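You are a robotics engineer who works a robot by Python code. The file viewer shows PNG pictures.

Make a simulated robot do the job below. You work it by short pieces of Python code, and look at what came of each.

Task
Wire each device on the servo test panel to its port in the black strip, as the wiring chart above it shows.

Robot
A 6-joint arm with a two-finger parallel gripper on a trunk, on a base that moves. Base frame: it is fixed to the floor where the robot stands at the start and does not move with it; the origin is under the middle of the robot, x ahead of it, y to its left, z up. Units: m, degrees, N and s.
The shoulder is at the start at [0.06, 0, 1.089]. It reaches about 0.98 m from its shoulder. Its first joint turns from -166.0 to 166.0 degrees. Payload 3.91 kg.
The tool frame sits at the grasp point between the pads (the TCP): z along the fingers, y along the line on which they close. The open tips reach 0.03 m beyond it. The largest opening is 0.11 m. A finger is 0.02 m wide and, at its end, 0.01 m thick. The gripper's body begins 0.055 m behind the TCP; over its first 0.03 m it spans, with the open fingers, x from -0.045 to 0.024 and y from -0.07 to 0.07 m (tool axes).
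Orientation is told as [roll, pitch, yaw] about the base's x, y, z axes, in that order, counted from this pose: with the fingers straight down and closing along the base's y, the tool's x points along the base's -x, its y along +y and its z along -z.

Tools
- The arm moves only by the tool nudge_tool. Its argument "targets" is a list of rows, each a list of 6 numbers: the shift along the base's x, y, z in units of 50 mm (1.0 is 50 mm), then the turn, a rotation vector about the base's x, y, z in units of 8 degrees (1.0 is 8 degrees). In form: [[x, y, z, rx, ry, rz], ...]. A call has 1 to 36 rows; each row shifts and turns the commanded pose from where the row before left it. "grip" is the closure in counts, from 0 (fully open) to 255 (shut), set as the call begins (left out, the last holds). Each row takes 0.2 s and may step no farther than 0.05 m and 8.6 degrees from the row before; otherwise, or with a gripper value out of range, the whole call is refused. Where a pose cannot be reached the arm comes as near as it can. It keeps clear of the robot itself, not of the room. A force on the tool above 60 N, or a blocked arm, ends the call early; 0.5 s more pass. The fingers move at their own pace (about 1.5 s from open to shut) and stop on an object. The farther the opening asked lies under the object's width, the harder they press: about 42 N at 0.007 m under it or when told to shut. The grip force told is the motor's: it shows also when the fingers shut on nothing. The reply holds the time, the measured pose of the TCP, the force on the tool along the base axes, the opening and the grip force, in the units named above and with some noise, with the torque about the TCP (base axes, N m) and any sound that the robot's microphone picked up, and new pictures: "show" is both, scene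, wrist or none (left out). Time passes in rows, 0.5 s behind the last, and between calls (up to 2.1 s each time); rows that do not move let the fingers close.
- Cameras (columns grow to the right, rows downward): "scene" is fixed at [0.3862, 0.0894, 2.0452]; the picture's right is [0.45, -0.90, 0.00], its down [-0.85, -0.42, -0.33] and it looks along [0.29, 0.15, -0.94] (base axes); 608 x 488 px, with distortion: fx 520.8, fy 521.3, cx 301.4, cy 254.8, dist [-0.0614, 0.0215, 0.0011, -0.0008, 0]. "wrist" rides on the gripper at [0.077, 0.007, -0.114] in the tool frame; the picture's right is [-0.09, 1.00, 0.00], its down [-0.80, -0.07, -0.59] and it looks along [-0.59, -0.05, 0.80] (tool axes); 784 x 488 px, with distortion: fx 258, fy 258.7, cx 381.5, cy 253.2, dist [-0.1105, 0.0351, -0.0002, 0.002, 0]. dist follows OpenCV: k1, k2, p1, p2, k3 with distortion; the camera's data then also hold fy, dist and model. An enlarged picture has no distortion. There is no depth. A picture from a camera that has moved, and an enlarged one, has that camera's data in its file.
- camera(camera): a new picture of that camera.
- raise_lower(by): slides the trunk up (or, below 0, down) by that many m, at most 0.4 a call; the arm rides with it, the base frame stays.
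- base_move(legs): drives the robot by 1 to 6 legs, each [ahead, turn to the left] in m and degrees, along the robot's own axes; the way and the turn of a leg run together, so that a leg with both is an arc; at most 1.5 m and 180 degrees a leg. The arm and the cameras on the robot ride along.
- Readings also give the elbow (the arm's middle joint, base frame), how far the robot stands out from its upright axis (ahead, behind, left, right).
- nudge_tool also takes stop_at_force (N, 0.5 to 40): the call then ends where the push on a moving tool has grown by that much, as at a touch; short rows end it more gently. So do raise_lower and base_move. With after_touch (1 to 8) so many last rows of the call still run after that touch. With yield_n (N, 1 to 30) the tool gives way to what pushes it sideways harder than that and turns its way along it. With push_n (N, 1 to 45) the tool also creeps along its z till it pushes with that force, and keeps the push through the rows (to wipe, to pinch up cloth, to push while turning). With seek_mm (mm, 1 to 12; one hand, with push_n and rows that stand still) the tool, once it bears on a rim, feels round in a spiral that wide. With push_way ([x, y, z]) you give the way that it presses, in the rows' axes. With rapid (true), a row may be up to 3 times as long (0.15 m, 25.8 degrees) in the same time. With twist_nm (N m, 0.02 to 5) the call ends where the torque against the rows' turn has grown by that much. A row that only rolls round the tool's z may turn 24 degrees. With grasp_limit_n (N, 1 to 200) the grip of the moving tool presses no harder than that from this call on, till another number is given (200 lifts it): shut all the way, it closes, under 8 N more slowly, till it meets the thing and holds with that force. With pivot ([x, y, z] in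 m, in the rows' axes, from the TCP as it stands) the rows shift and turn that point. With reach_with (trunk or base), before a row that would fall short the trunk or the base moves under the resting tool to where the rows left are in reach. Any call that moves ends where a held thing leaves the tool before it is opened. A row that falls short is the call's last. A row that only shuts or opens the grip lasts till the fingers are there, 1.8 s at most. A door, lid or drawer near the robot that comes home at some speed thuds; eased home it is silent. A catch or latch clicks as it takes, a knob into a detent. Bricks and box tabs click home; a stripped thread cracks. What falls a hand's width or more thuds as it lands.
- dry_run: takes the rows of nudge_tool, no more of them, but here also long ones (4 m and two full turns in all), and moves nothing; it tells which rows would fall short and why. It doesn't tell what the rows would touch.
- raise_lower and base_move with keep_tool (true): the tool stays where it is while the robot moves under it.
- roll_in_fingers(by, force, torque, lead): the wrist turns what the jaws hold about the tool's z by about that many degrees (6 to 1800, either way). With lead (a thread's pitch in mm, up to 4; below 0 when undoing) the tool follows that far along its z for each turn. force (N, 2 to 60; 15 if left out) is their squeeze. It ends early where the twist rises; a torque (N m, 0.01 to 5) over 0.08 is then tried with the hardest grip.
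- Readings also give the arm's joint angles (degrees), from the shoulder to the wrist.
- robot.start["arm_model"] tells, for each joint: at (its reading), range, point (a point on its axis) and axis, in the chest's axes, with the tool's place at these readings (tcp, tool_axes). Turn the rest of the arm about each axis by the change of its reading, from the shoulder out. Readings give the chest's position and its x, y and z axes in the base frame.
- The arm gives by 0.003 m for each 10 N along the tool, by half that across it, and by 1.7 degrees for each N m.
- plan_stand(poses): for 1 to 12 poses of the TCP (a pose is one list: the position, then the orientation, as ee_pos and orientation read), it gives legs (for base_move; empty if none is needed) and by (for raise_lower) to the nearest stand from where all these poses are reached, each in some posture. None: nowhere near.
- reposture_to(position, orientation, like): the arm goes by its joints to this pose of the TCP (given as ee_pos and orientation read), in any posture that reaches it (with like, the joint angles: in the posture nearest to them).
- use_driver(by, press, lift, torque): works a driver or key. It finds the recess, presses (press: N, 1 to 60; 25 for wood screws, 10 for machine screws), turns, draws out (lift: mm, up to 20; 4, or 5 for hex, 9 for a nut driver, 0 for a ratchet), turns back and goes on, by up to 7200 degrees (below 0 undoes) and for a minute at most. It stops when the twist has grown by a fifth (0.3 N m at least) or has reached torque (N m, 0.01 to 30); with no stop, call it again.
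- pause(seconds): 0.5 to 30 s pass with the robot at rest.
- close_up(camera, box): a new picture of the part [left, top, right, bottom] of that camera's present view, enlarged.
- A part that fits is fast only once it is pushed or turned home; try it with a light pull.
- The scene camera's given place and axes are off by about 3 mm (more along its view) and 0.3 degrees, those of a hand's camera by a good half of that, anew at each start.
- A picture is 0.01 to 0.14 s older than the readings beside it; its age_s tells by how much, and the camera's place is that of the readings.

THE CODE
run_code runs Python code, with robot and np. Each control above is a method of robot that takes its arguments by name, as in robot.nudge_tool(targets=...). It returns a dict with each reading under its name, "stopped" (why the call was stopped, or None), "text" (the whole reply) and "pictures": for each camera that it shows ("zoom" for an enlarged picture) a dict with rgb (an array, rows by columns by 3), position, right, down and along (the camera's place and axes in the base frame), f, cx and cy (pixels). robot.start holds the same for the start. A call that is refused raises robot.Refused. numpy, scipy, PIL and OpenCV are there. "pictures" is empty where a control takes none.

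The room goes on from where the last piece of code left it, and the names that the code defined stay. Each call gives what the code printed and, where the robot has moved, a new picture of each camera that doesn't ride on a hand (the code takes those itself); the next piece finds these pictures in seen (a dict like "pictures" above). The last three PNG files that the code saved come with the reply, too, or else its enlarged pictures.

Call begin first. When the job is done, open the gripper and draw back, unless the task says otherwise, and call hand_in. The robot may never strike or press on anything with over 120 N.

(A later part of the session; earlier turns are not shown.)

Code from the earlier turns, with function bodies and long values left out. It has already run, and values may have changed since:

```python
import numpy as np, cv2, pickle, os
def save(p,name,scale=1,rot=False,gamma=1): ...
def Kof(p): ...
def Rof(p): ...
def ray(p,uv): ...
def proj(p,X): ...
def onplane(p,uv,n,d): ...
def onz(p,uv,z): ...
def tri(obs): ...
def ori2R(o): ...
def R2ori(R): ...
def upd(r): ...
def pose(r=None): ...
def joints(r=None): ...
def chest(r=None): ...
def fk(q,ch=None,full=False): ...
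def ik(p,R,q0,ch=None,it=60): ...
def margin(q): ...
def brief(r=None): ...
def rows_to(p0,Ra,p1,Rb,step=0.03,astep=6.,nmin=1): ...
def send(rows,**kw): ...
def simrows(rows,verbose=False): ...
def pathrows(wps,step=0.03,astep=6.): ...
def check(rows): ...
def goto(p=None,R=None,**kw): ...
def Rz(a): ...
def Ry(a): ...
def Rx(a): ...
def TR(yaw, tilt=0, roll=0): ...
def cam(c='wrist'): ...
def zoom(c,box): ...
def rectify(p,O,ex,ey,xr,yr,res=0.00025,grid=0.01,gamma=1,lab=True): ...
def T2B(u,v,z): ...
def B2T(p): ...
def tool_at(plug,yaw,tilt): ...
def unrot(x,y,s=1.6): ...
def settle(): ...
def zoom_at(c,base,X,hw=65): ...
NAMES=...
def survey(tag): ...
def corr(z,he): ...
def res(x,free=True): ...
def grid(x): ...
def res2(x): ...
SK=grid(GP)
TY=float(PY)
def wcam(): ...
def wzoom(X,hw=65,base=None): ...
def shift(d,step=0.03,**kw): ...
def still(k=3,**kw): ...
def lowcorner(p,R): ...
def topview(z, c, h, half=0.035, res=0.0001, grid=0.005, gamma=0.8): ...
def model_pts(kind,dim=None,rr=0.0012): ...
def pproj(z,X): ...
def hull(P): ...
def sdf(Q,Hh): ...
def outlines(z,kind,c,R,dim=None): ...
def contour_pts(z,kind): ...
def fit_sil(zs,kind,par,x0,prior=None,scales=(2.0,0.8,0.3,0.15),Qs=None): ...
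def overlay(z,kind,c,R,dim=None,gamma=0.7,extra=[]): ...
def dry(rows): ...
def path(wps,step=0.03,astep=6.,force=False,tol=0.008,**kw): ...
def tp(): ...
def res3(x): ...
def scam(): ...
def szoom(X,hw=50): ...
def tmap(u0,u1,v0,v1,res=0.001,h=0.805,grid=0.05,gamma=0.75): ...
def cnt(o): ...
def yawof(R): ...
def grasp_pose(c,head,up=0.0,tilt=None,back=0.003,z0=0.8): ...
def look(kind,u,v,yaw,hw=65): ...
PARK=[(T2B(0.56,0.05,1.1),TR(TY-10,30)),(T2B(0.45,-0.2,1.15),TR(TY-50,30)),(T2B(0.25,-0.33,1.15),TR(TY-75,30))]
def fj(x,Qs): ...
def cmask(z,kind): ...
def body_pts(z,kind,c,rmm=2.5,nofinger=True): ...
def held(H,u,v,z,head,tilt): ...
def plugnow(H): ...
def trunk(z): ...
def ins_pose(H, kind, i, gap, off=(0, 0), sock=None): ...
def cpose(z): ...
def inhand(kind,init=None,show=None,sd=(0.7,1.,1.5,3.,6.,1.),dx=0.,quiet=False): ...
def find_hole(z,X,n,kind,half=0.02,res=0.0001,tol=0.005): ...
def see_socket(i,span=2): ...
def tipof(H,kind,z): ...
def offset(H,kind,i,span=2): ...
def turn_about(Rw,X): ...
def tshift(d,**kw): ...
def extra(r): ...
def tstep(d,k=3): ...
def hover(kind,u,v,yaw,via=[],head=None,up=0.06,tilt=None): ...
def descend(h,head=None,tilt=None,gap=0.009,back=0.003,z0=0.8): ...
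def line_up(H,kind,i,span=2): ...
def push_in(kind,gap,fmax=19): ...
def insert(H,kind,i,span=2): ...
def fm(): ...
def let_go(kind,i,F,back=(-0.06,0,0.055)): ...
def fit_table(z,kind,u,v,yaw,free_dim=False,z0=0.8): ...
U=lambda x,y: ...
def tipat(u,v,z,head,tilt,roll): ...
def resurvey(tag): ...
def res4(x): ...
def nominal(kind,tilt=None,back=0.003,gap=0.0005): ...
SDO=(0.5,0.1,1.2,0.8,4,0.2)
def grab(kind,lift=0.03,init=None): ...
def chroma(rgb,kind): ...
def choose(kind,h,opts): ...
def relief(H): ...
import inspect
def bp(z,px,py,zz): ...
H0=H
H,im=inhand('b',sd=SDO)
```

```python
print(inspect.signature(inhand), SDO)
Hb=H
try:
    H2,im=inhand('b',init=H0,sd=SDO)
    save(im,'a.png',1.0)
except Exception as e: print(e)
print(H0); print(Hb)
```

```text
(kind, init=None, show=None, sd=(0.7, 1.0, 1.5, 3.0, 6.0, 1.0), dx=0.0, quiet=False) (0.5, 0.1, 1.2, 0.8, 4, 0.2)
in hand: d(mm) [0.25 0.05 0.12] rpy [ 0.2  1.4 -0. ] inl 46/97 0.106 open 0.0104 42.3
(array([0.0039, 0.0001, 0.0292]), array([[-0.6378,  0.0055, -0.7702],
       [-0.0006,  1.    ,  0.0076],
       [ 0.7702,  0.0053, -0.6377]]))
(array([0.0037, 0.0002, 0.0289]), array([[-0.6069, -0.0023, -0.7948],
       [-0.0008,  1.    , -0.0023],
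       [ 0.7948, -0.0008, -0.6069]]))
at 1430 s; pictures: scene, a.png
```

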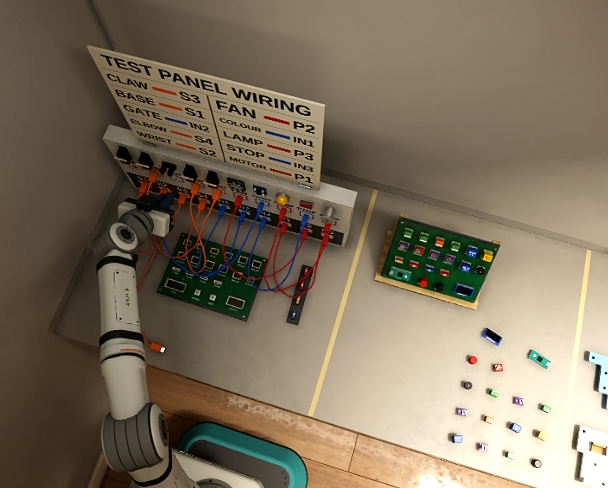

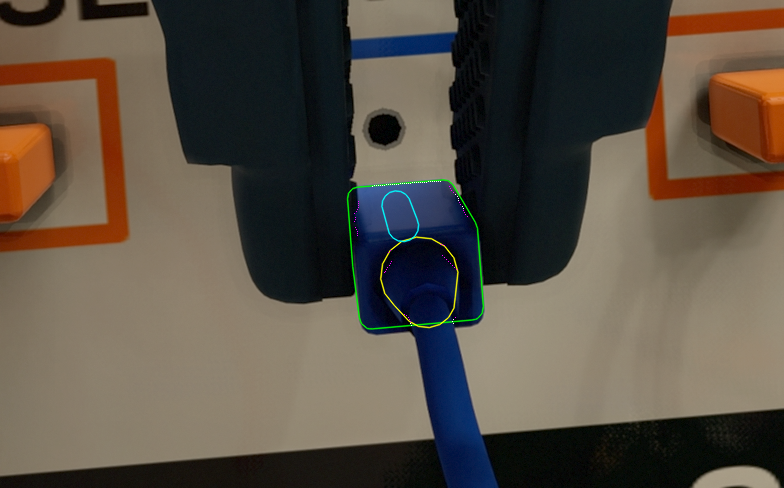

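```python
H=H0
im=insert(H,'b',12,span=2)
save(im,'a.png',1.0)
save(szoom(SK[12]),'b.png',1.2)
```

```text
socket - tip (mm) [29.68 -0.26  4.27] plug rpy [-0.5  0.4  0.2] [(12, [-0.61, -1.06]), (10, [-0.72, -0.92])]
socket - tip (mm) [11.65 -0.69 -0.01] plug rpy [0.  0.2 0.2] [(10, [0.36, -0.86])]
socket - tip (mm) [ 3.24  0.21 -0.21] plug rpy [0.1 0.  0.2] [(10, [-0.1, 0.63])]
['heard: snap']
1:0.1 3:0.1 5:1.7 7:3.1 9:2.8 11:4.4 13:7.0 15:9.5 17:7.8 19:9.5* 21:15.3 | F [-15.3  -1.   -5.3] est depth 15.9 snap True
pull [ 1.6  0.6 -1.5]
at 1454 s; pictures: scene, a.png, b.png
```

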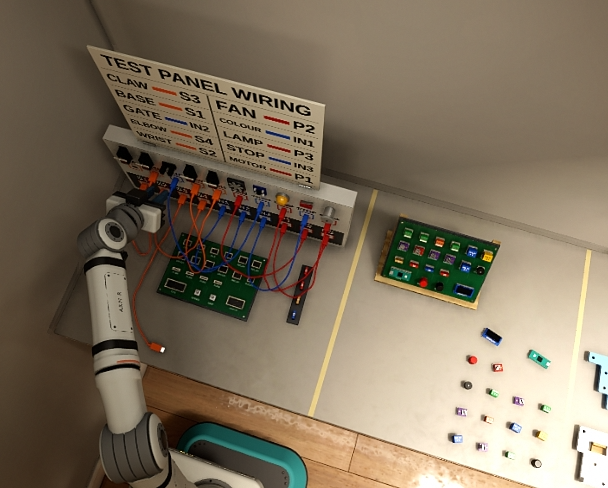

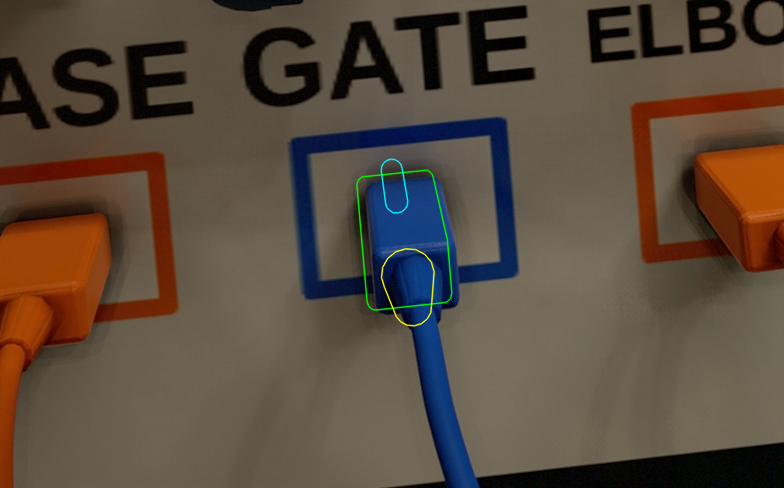

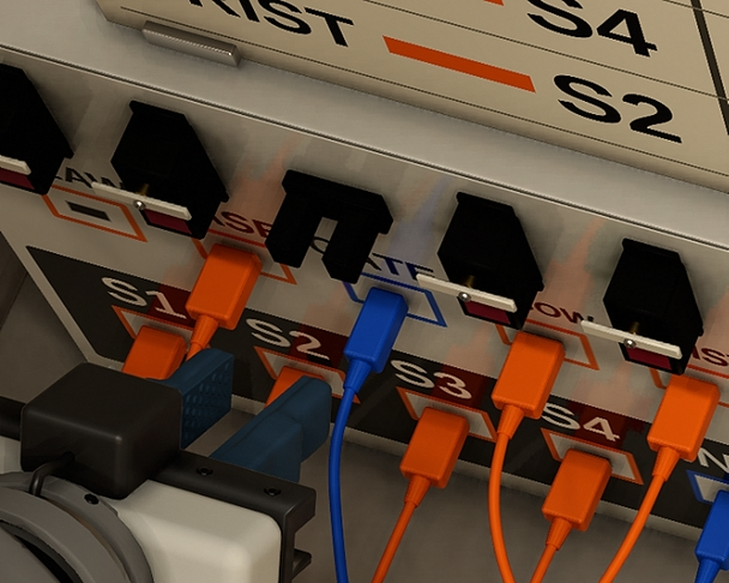

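```python
try:
    h=hover('o',0.484,0.410,-95,via=[(T2B(0.72,0.48,1.07),TR(TY,50)),(T2B(0.60,0.45,1.04),TR(TY-48,50)),(T2B(0.50,0.425,0.98),TR(TY-95,50))])
    save(h['im'],'a.png',1.0)
except Exception as e:
    print('ERR',e)
save(tmap(0.42,0.88,0.28,0.68,0.0005),'b.png',1.0)
```

```text
[[-33.3  18.6  74.  -34.1  47.3  47.3   0. ]
 [-34.4  16.8  74.1 -34.   49.5  47.1   0. ]
 [-35.5  15.1  74.1 -33.9  51.8  46.8   0. ]
 [-37.6  14.4  75.6 -39.1  55.9  55.5   0. ]
 [-39.6  14.1  76.7 -43.1  60.6  63.1   0. ]
 [-41.4  13.9  77.4 -46.   65.7  69.9   0. ]
 [-43.1  14.   77.9 -48.   70.9  75.9   0. ]
 [-44.6  14.3  78.1 -49.3  76.2  81.4   0. ]
 [-45.9  14.7  78.1 -50.   81.5  86.6   0. ]
 [-46.9  15.2  78.1 -50.1  86.7  91.4   0. ]
 [-47.8  15.7  77.9 -49.7  91.7  96.2   0. ]
 [-48.3  16.4  78.  -49.   96.  101.    0. ]
 [-48.7  17.2  78.2 -47.8 100.  105.8   0. ]
 [-48.8  17.9  78.3 -46.2 103.8 110.6   0. ]
 [-48.8  18.4  78.7 -44.1 107.3 115.5   0. ]
 [-48.7  18.9  79.1 -41.8 110.5 120.6   0. ]
 [-48.4  19.3  79.8 -39.  113.3 125.8   0. ]
 [-48.   19.5  80.6 -35.8 115.7 131.2   0. ]
 [-47.4  19.5  81.7 -32.3 117.7 136.8   0. ]
 [-47.8  19.7  85.  -31.2 114.9 139.2   0. ]
 [-48.1  20.1  88.1 -30.2 112.1 141.4   0. ]
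 [-48.5  20.7  90.9 -29.3 109.3 143.6   0. ]
 [-48.9  21.5  93.4 -28.5 106.6 145.6   0. ]]
ERR path infeasible [115.1291  96.4564  53.5621 113.9176  -2.7298  26.4254] 8.48763170443277e-06 8.67459267843001
at 1454 s; pictures: b.png
```

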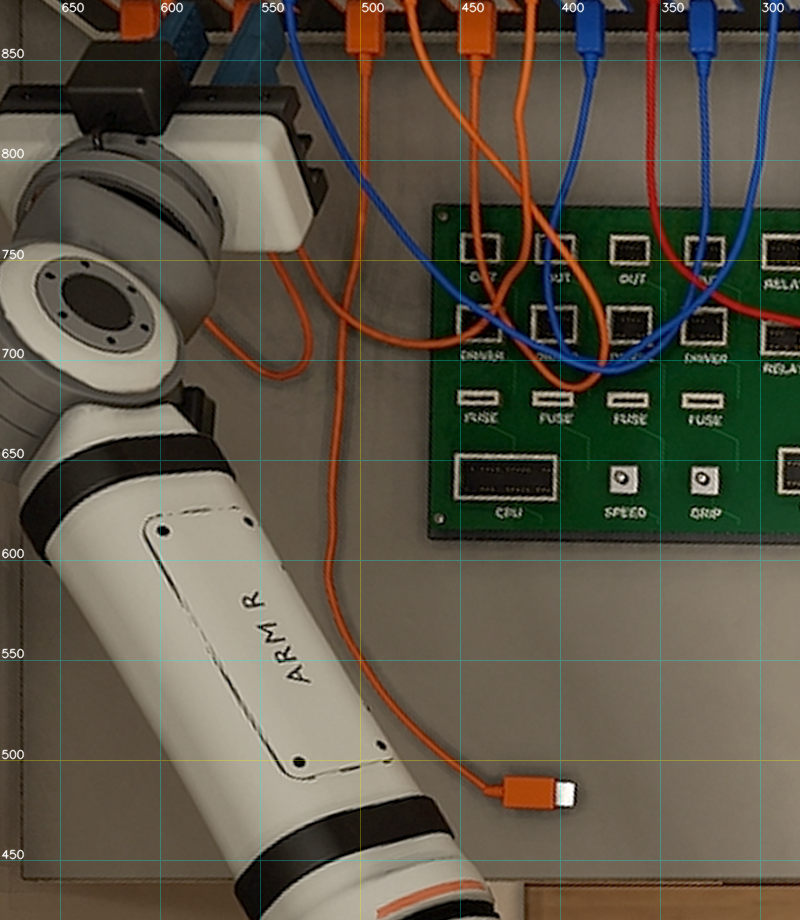

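```python
try:
    h=hover('o',0.484,0.413,-95,via=[(T2B(0.72,0.48,1.07),TR(TY,50)),(T2B(0.60,0.45,1.03),TR(TY-45,50)),(T2B(0.50,0.425,0.94),TR(TY-82,50))])
    save(h['im'],'a.png',1.0)
except Exception as e:
    print('ERR',e)
```

```text
plug [0.4819 0.4117 0.8045] yaw -92.4 184 0.130
at 1459 s; pictures: scene, a.png
```

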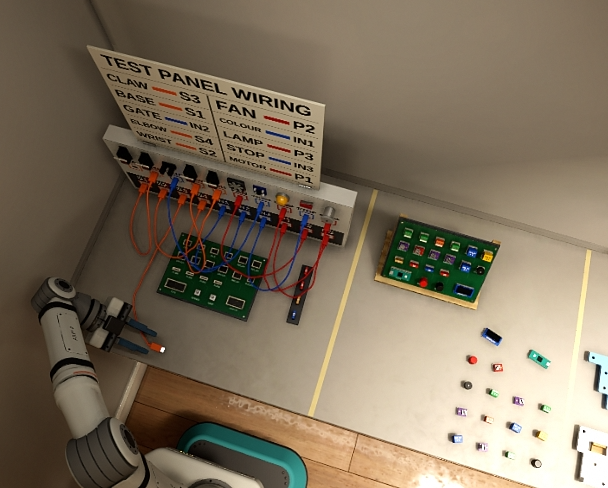

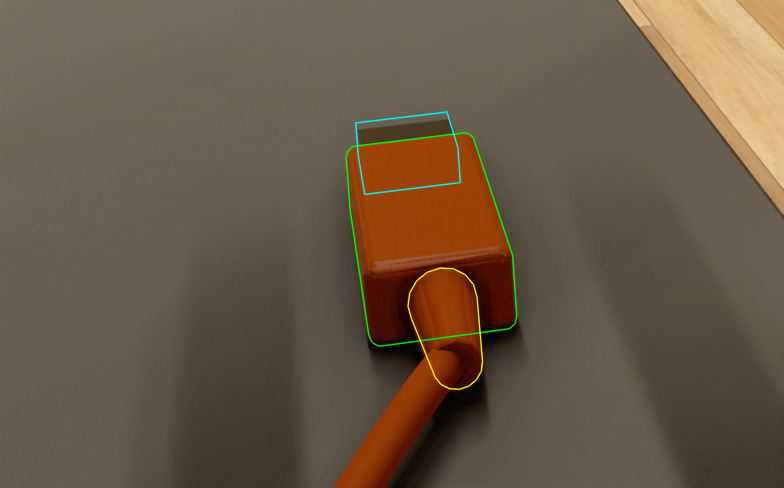

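```python
descend(h)
H,im=grab('o')
save(im,'a.png',1.0)
wps=[held(H,0.53,0.41,0.88,-80,50),held(H,0.60,0.45,0.97,-52,50),held(H,0.67,0.52,1.04,-24,50)]
for p,R in wps+[held(H,0.76,0.586,1.04,0,50)]:
    print(np.round(B2T(p),3), np.round(B2T(p-0.26*R[:,2]),3), np.round(np.linalg.norm(B2T(p)-np.array([0.83,0.478,0.856])),3))
```

```text
touch at 0.8012 F [0.01, -0.19, 0.95]
open 0.0145 F [0.19, -0.15, 0.45]
in hand: d(mm) [-0.11  0.   -0.53] rpy [ 0.3 -3.   0. ] inl 130/149 0.085 open 0.0145 41.8
[0.526 0.429 0.903] [0.492 0.625 1.07 ] 0.311
[0.588 0.465 0.993] [0.465 0.622 1.16 ] 0.278
[0.652 0.528 1.063] [0.47  0.609 1.23 ] 0.277
[0.741 0.586 1.063] [0.541 0.586 1.23 ] 0.25
at 1468 s; pictures: scene, a.png
```

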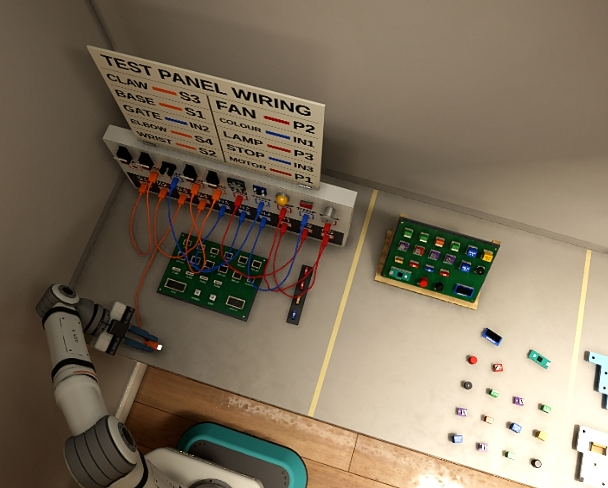

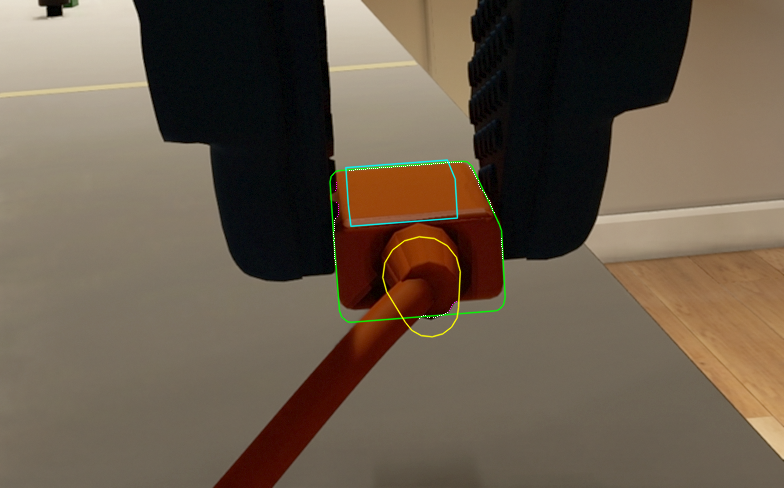

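```python
H=nominal('o')
wps=[held(H,0.53,0.41,0.88,-80,50),held(H,0.60,0.45,0.97,-52,50),held(H,0.67,0.52,1.04,-24,50),held(H,0.745,0.586,1.04,0,50)]
r=path(wps,step=0.012,astep=3)
print(fm())
save(szoom(T2B(0.72,0.50,0.85),80),'a.png',1.2)
save(wcam(),'b.png',1.0,rot=True)
```

```text
[-0.2 -0.3 -0.5]
at 1476 s; pictures: scene, a.png, b.png
```

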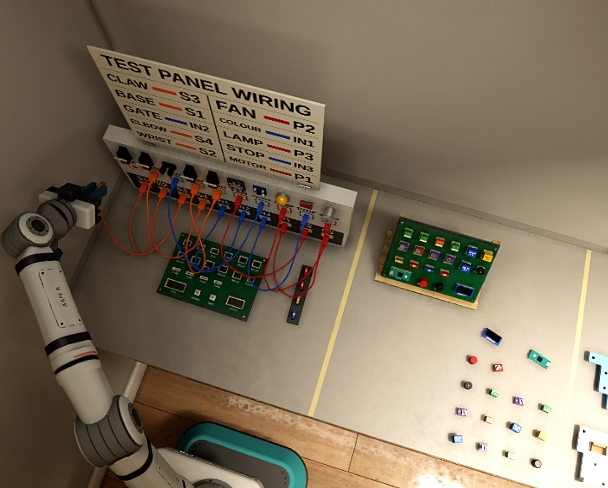

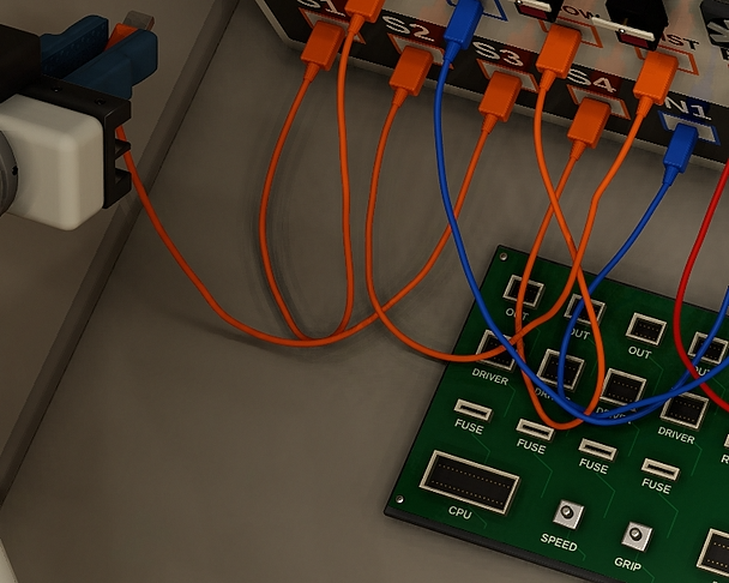

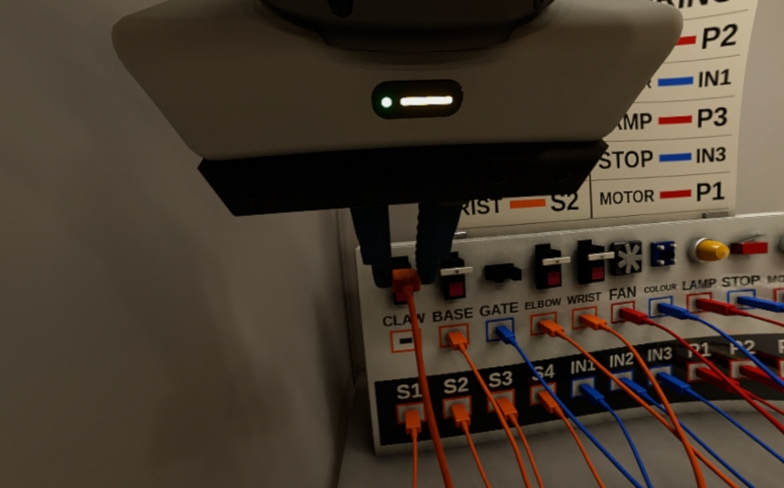

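```python
print(NAMES[10],np.round(B2T(SK[10]),4))
r=path([held(H,0.78,0.586,0.97,0,50),ins_pose(H,'o',10,0.03,(0,-0.003))],step=0.012,astep=3)
tshift([0,0.0015,0])
print(fm())
H,im=inhand('o',sd=SDO)
save(im,'a.png',1.0)
save(szoom(SK[10]),'b.png',1.2)
```

```text
CLAW [0.859  0.5858 0.9461]
[ 0.  -0.1 -0. ]
in hand: d(mm) [ 0.08  0.1  -0.04] rpy [ 0.5 -0.   0. ] inl 198/223 0.073 open 0.0145 42.1
at 1480 s; pictures: scene, a.png, b.png
```

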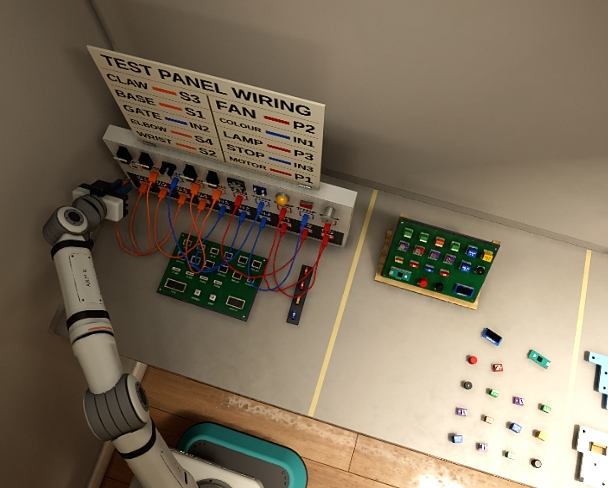

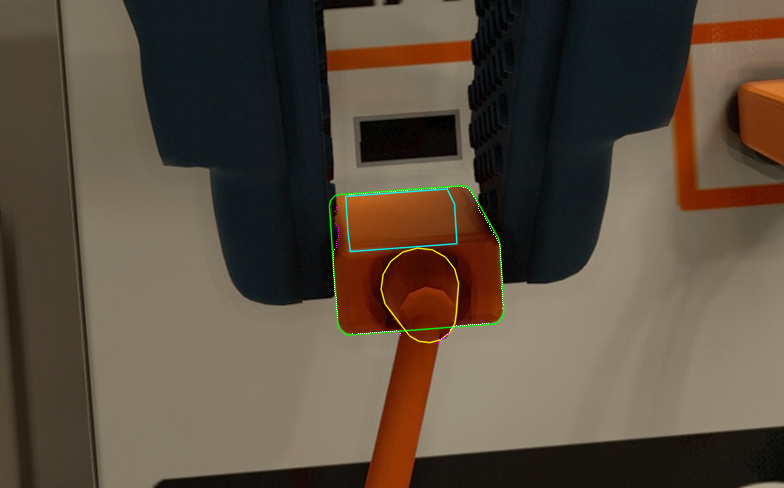

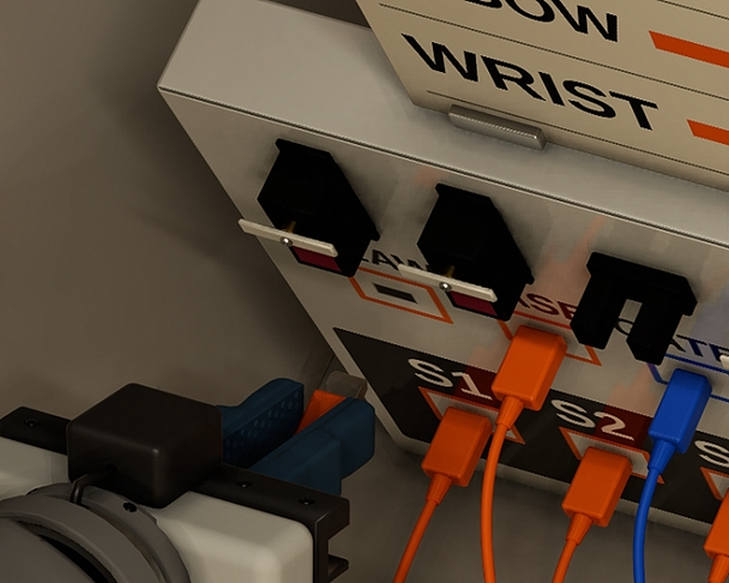

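```python
im=insert(H,'o',10,span=2)
save(im,'a.png',1.0)
save(szoom(SK[10]),'b.png',1.2)
```

```text
socket - tip (mm) [31.42 -3.46  3.69] plug rpy [ 0.3 -0.5  0.3] [(10, [-0.49, -0.95])]
no hole seen
no hole seen
['heard: snap']
1:0.6 3:2.8 5:4.2 7:6.7 9:8.8 11:7.9 13:9.4* 15:14.1 | F [-14.1  -0.6  -1.6] est depth 10.3 snap True
pull [2.7 0.9 1.3]
at 1501 s; pictures: scene, a.png, b.png
```

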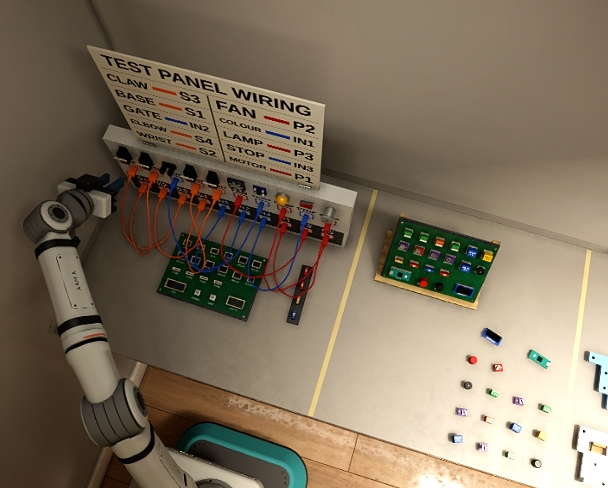

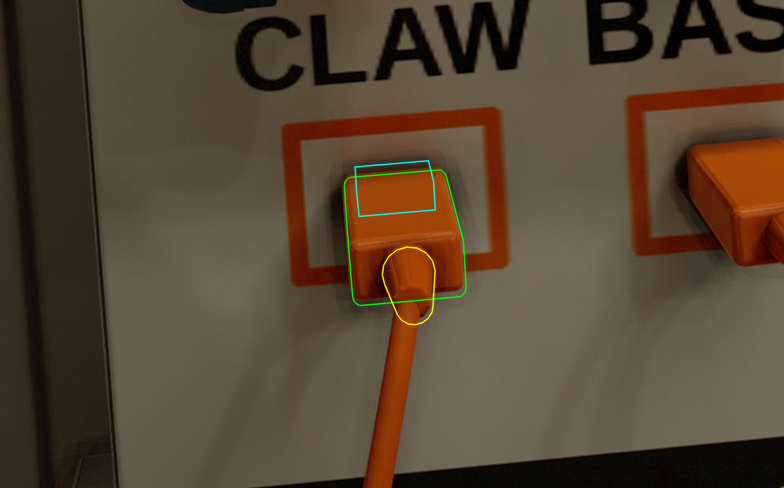

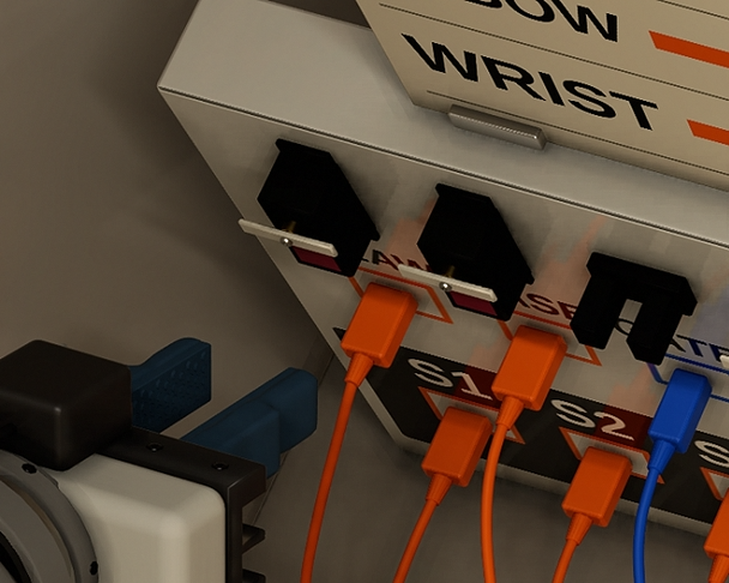

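```python
path([(T2B(0.70,0.56,1.06),TR(TY,50)),(T2B(0.68,0.47,1.06),TR(TY,40))],step=0.02)
settle()
save(wzoom(T2B(0.80,0.47,0.88),150),'a.png',1.2,rot=True,gamma=0.8)
path([(T2B(0.68,0.22,1.06),TR(TY,40))],step=0.02)
settle()
save(wzoom(T2B(0.80,0.22,0.88),150),'b.png',1.2,rot=True,gamma=0.8)
path([(T2B(0.68,0.2,1.08),TR(TY,40))]+PARK[1:])
settle()
save(tmap(0.55,0.92,0.02,0.68,0.0006),'c.png',1.0)
```

```text
at 1513 s; pictures: scene, a.png, b.png, c.png
```

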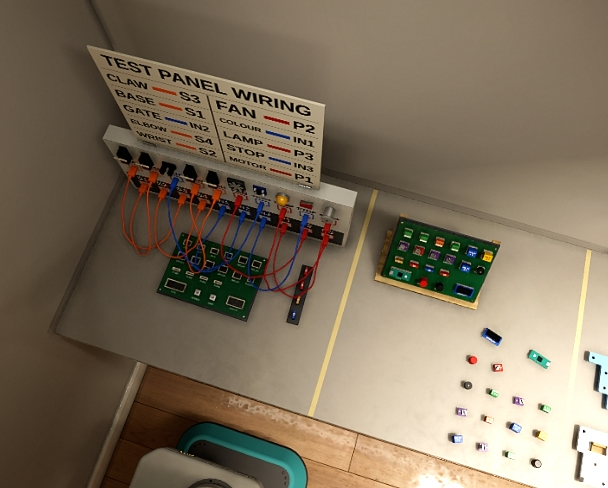

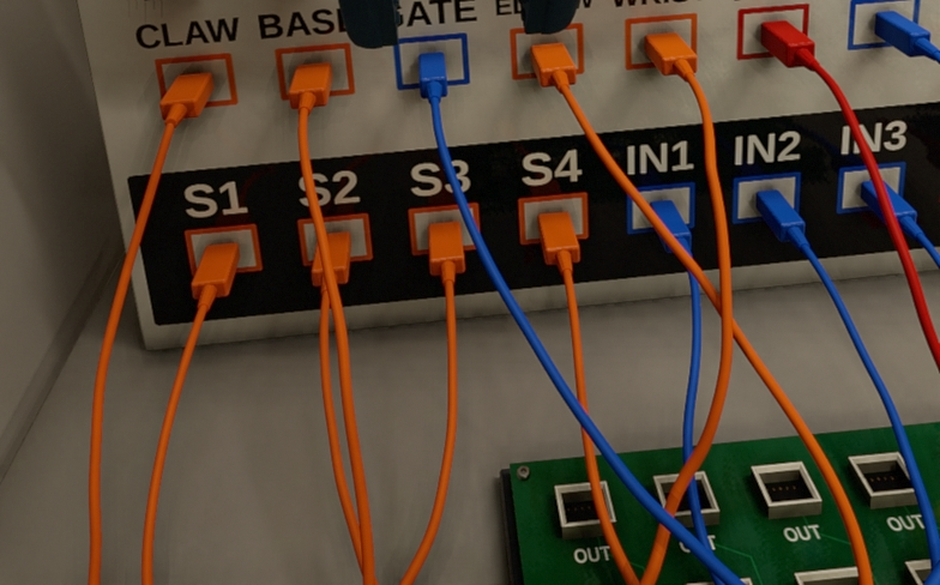

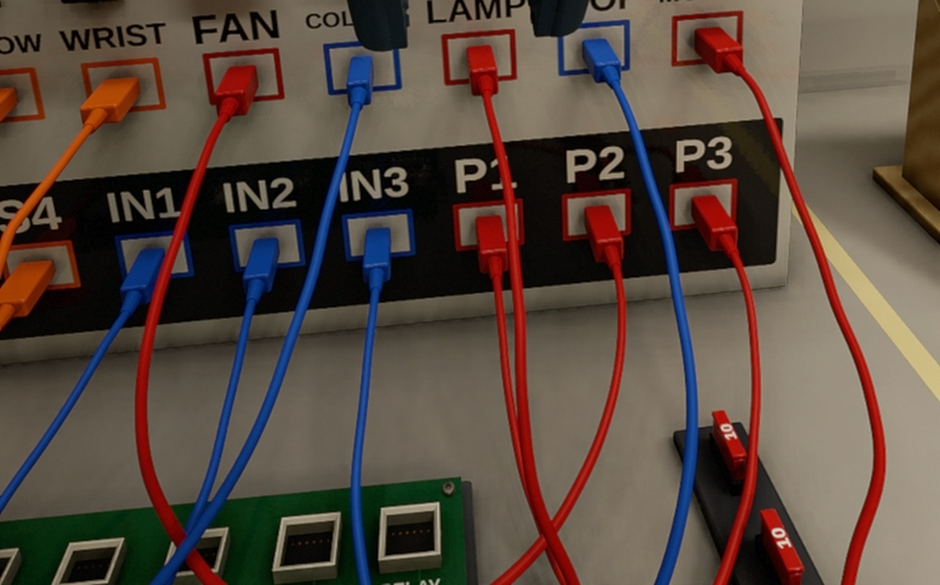

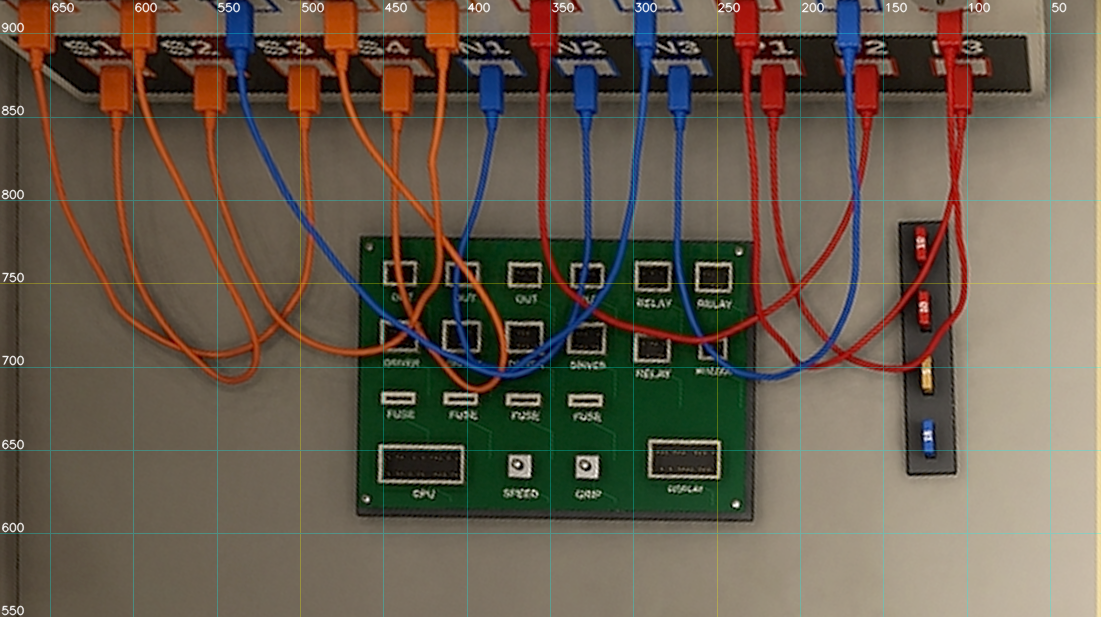

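```python
r=robot.nudge_tool(targets=[[0]*6]*4,grip=0)
print(r['text'][:500])
def rgb(p): return p['rgb'] if isinstance(p,dict) else p
a=rgb(szoom((SK[2]+SK[12])/2,62)); b=rgb(szoom((SK[7]+SK[17])/2,62))
save(np.hstack([a,b]),'a.png',1.2,gamma=0.8)
save(zoom('scene',[80,30,340,200]),'b.png',1.2)
s0=robot.start['pictures']['scene']['rgb']; s1=robot.camera(camera='scene')['pictures']['scene']['rgb']
save(np.hstack([s0,s1]),'c.png',1.3)
```

```text
clock: 1515.3
ee_pos: [0.3042, -0.2824, 1.1511]
orientation: [-0.1, -29.8, -65.7]
contact_force: [0.0, 0.9, 0.6]
mean force: [-0.11, 0.12, 0.11]
wrist_torque: [-0.01, -0.04, -0.03]
opening: 0.1101
finger_force: 0.1
joint angles: [78.5, 7.2, 0.0, 64.3, 1.7, 78.8, -3.5]
elbow: [0.1421, 0.1294, 1.1772]
joints allow a turn about the tool's z of: [170.0, -160.0]
trunk travel left (down, up): [-0.208, 0.402]
robot x, y, heading: [0.0492, 0.1998, 9.4]
stands out: [0.26, 0.26, 0.263, 0.555]
chest positi
at 1515 s; pictures: scene, a.png, b.png, c.png
```

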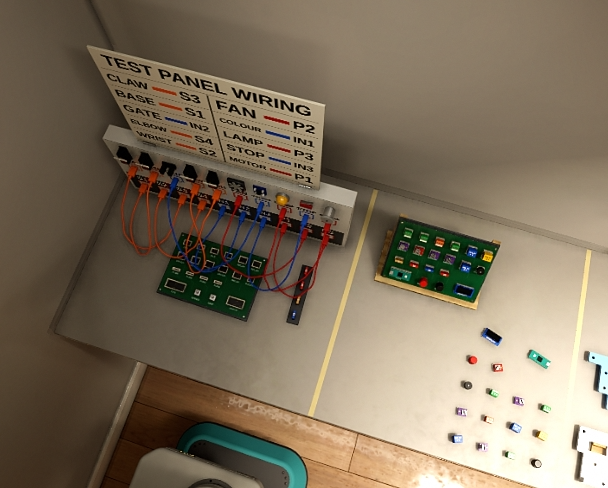

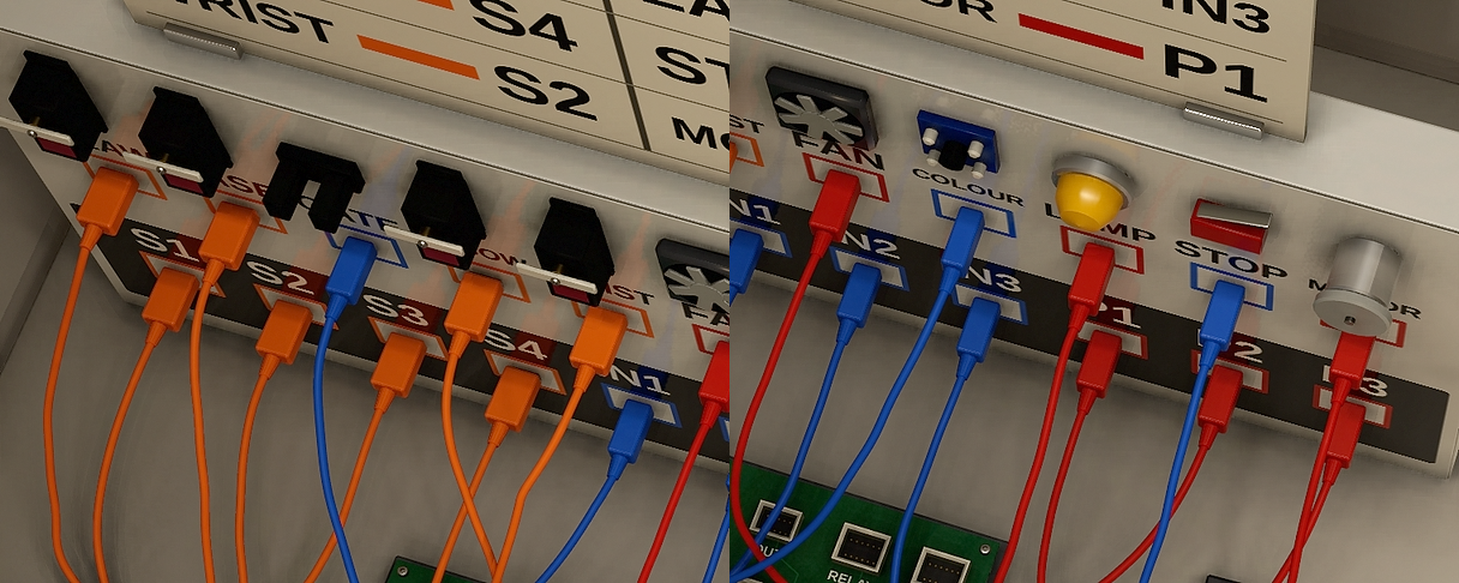

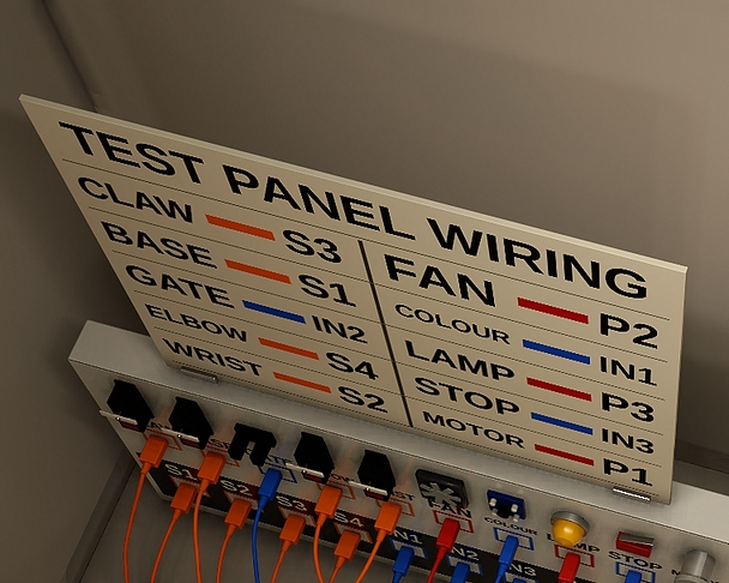

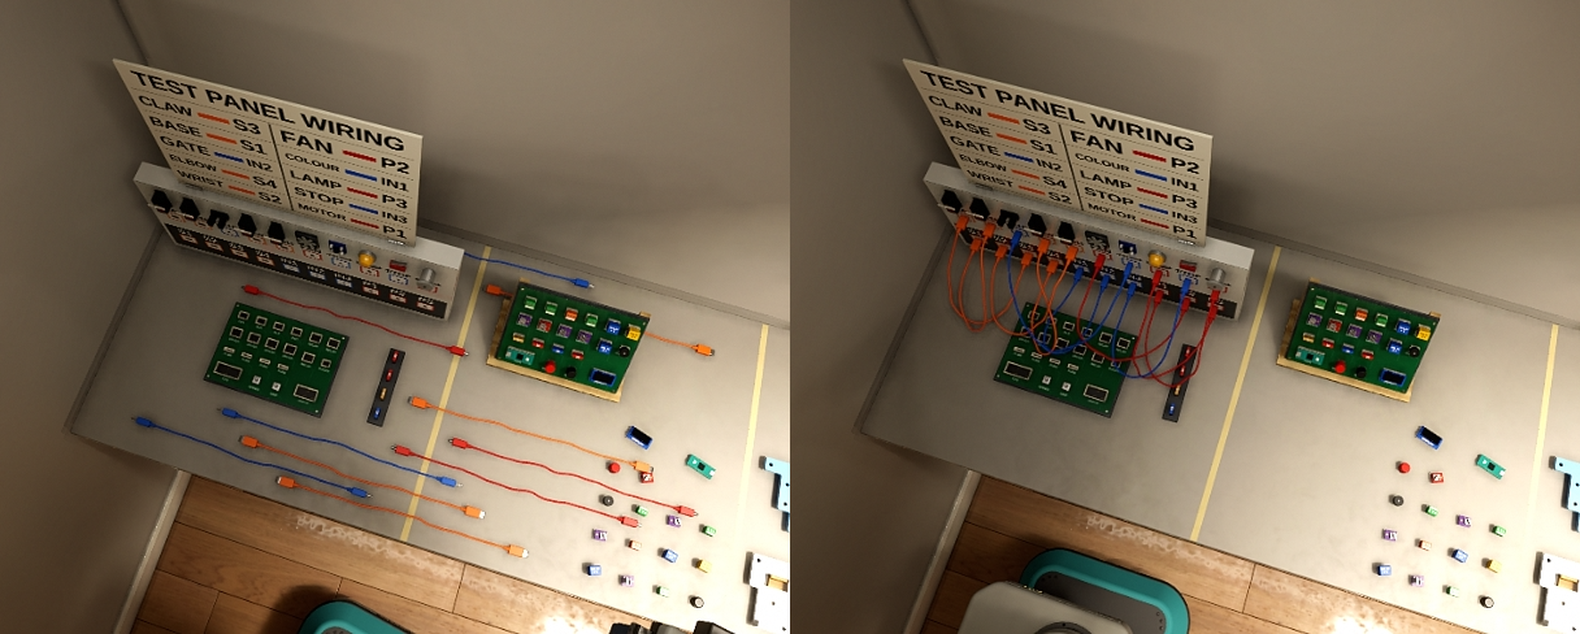

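Request:
hand_in()

```text
Handed in.
```

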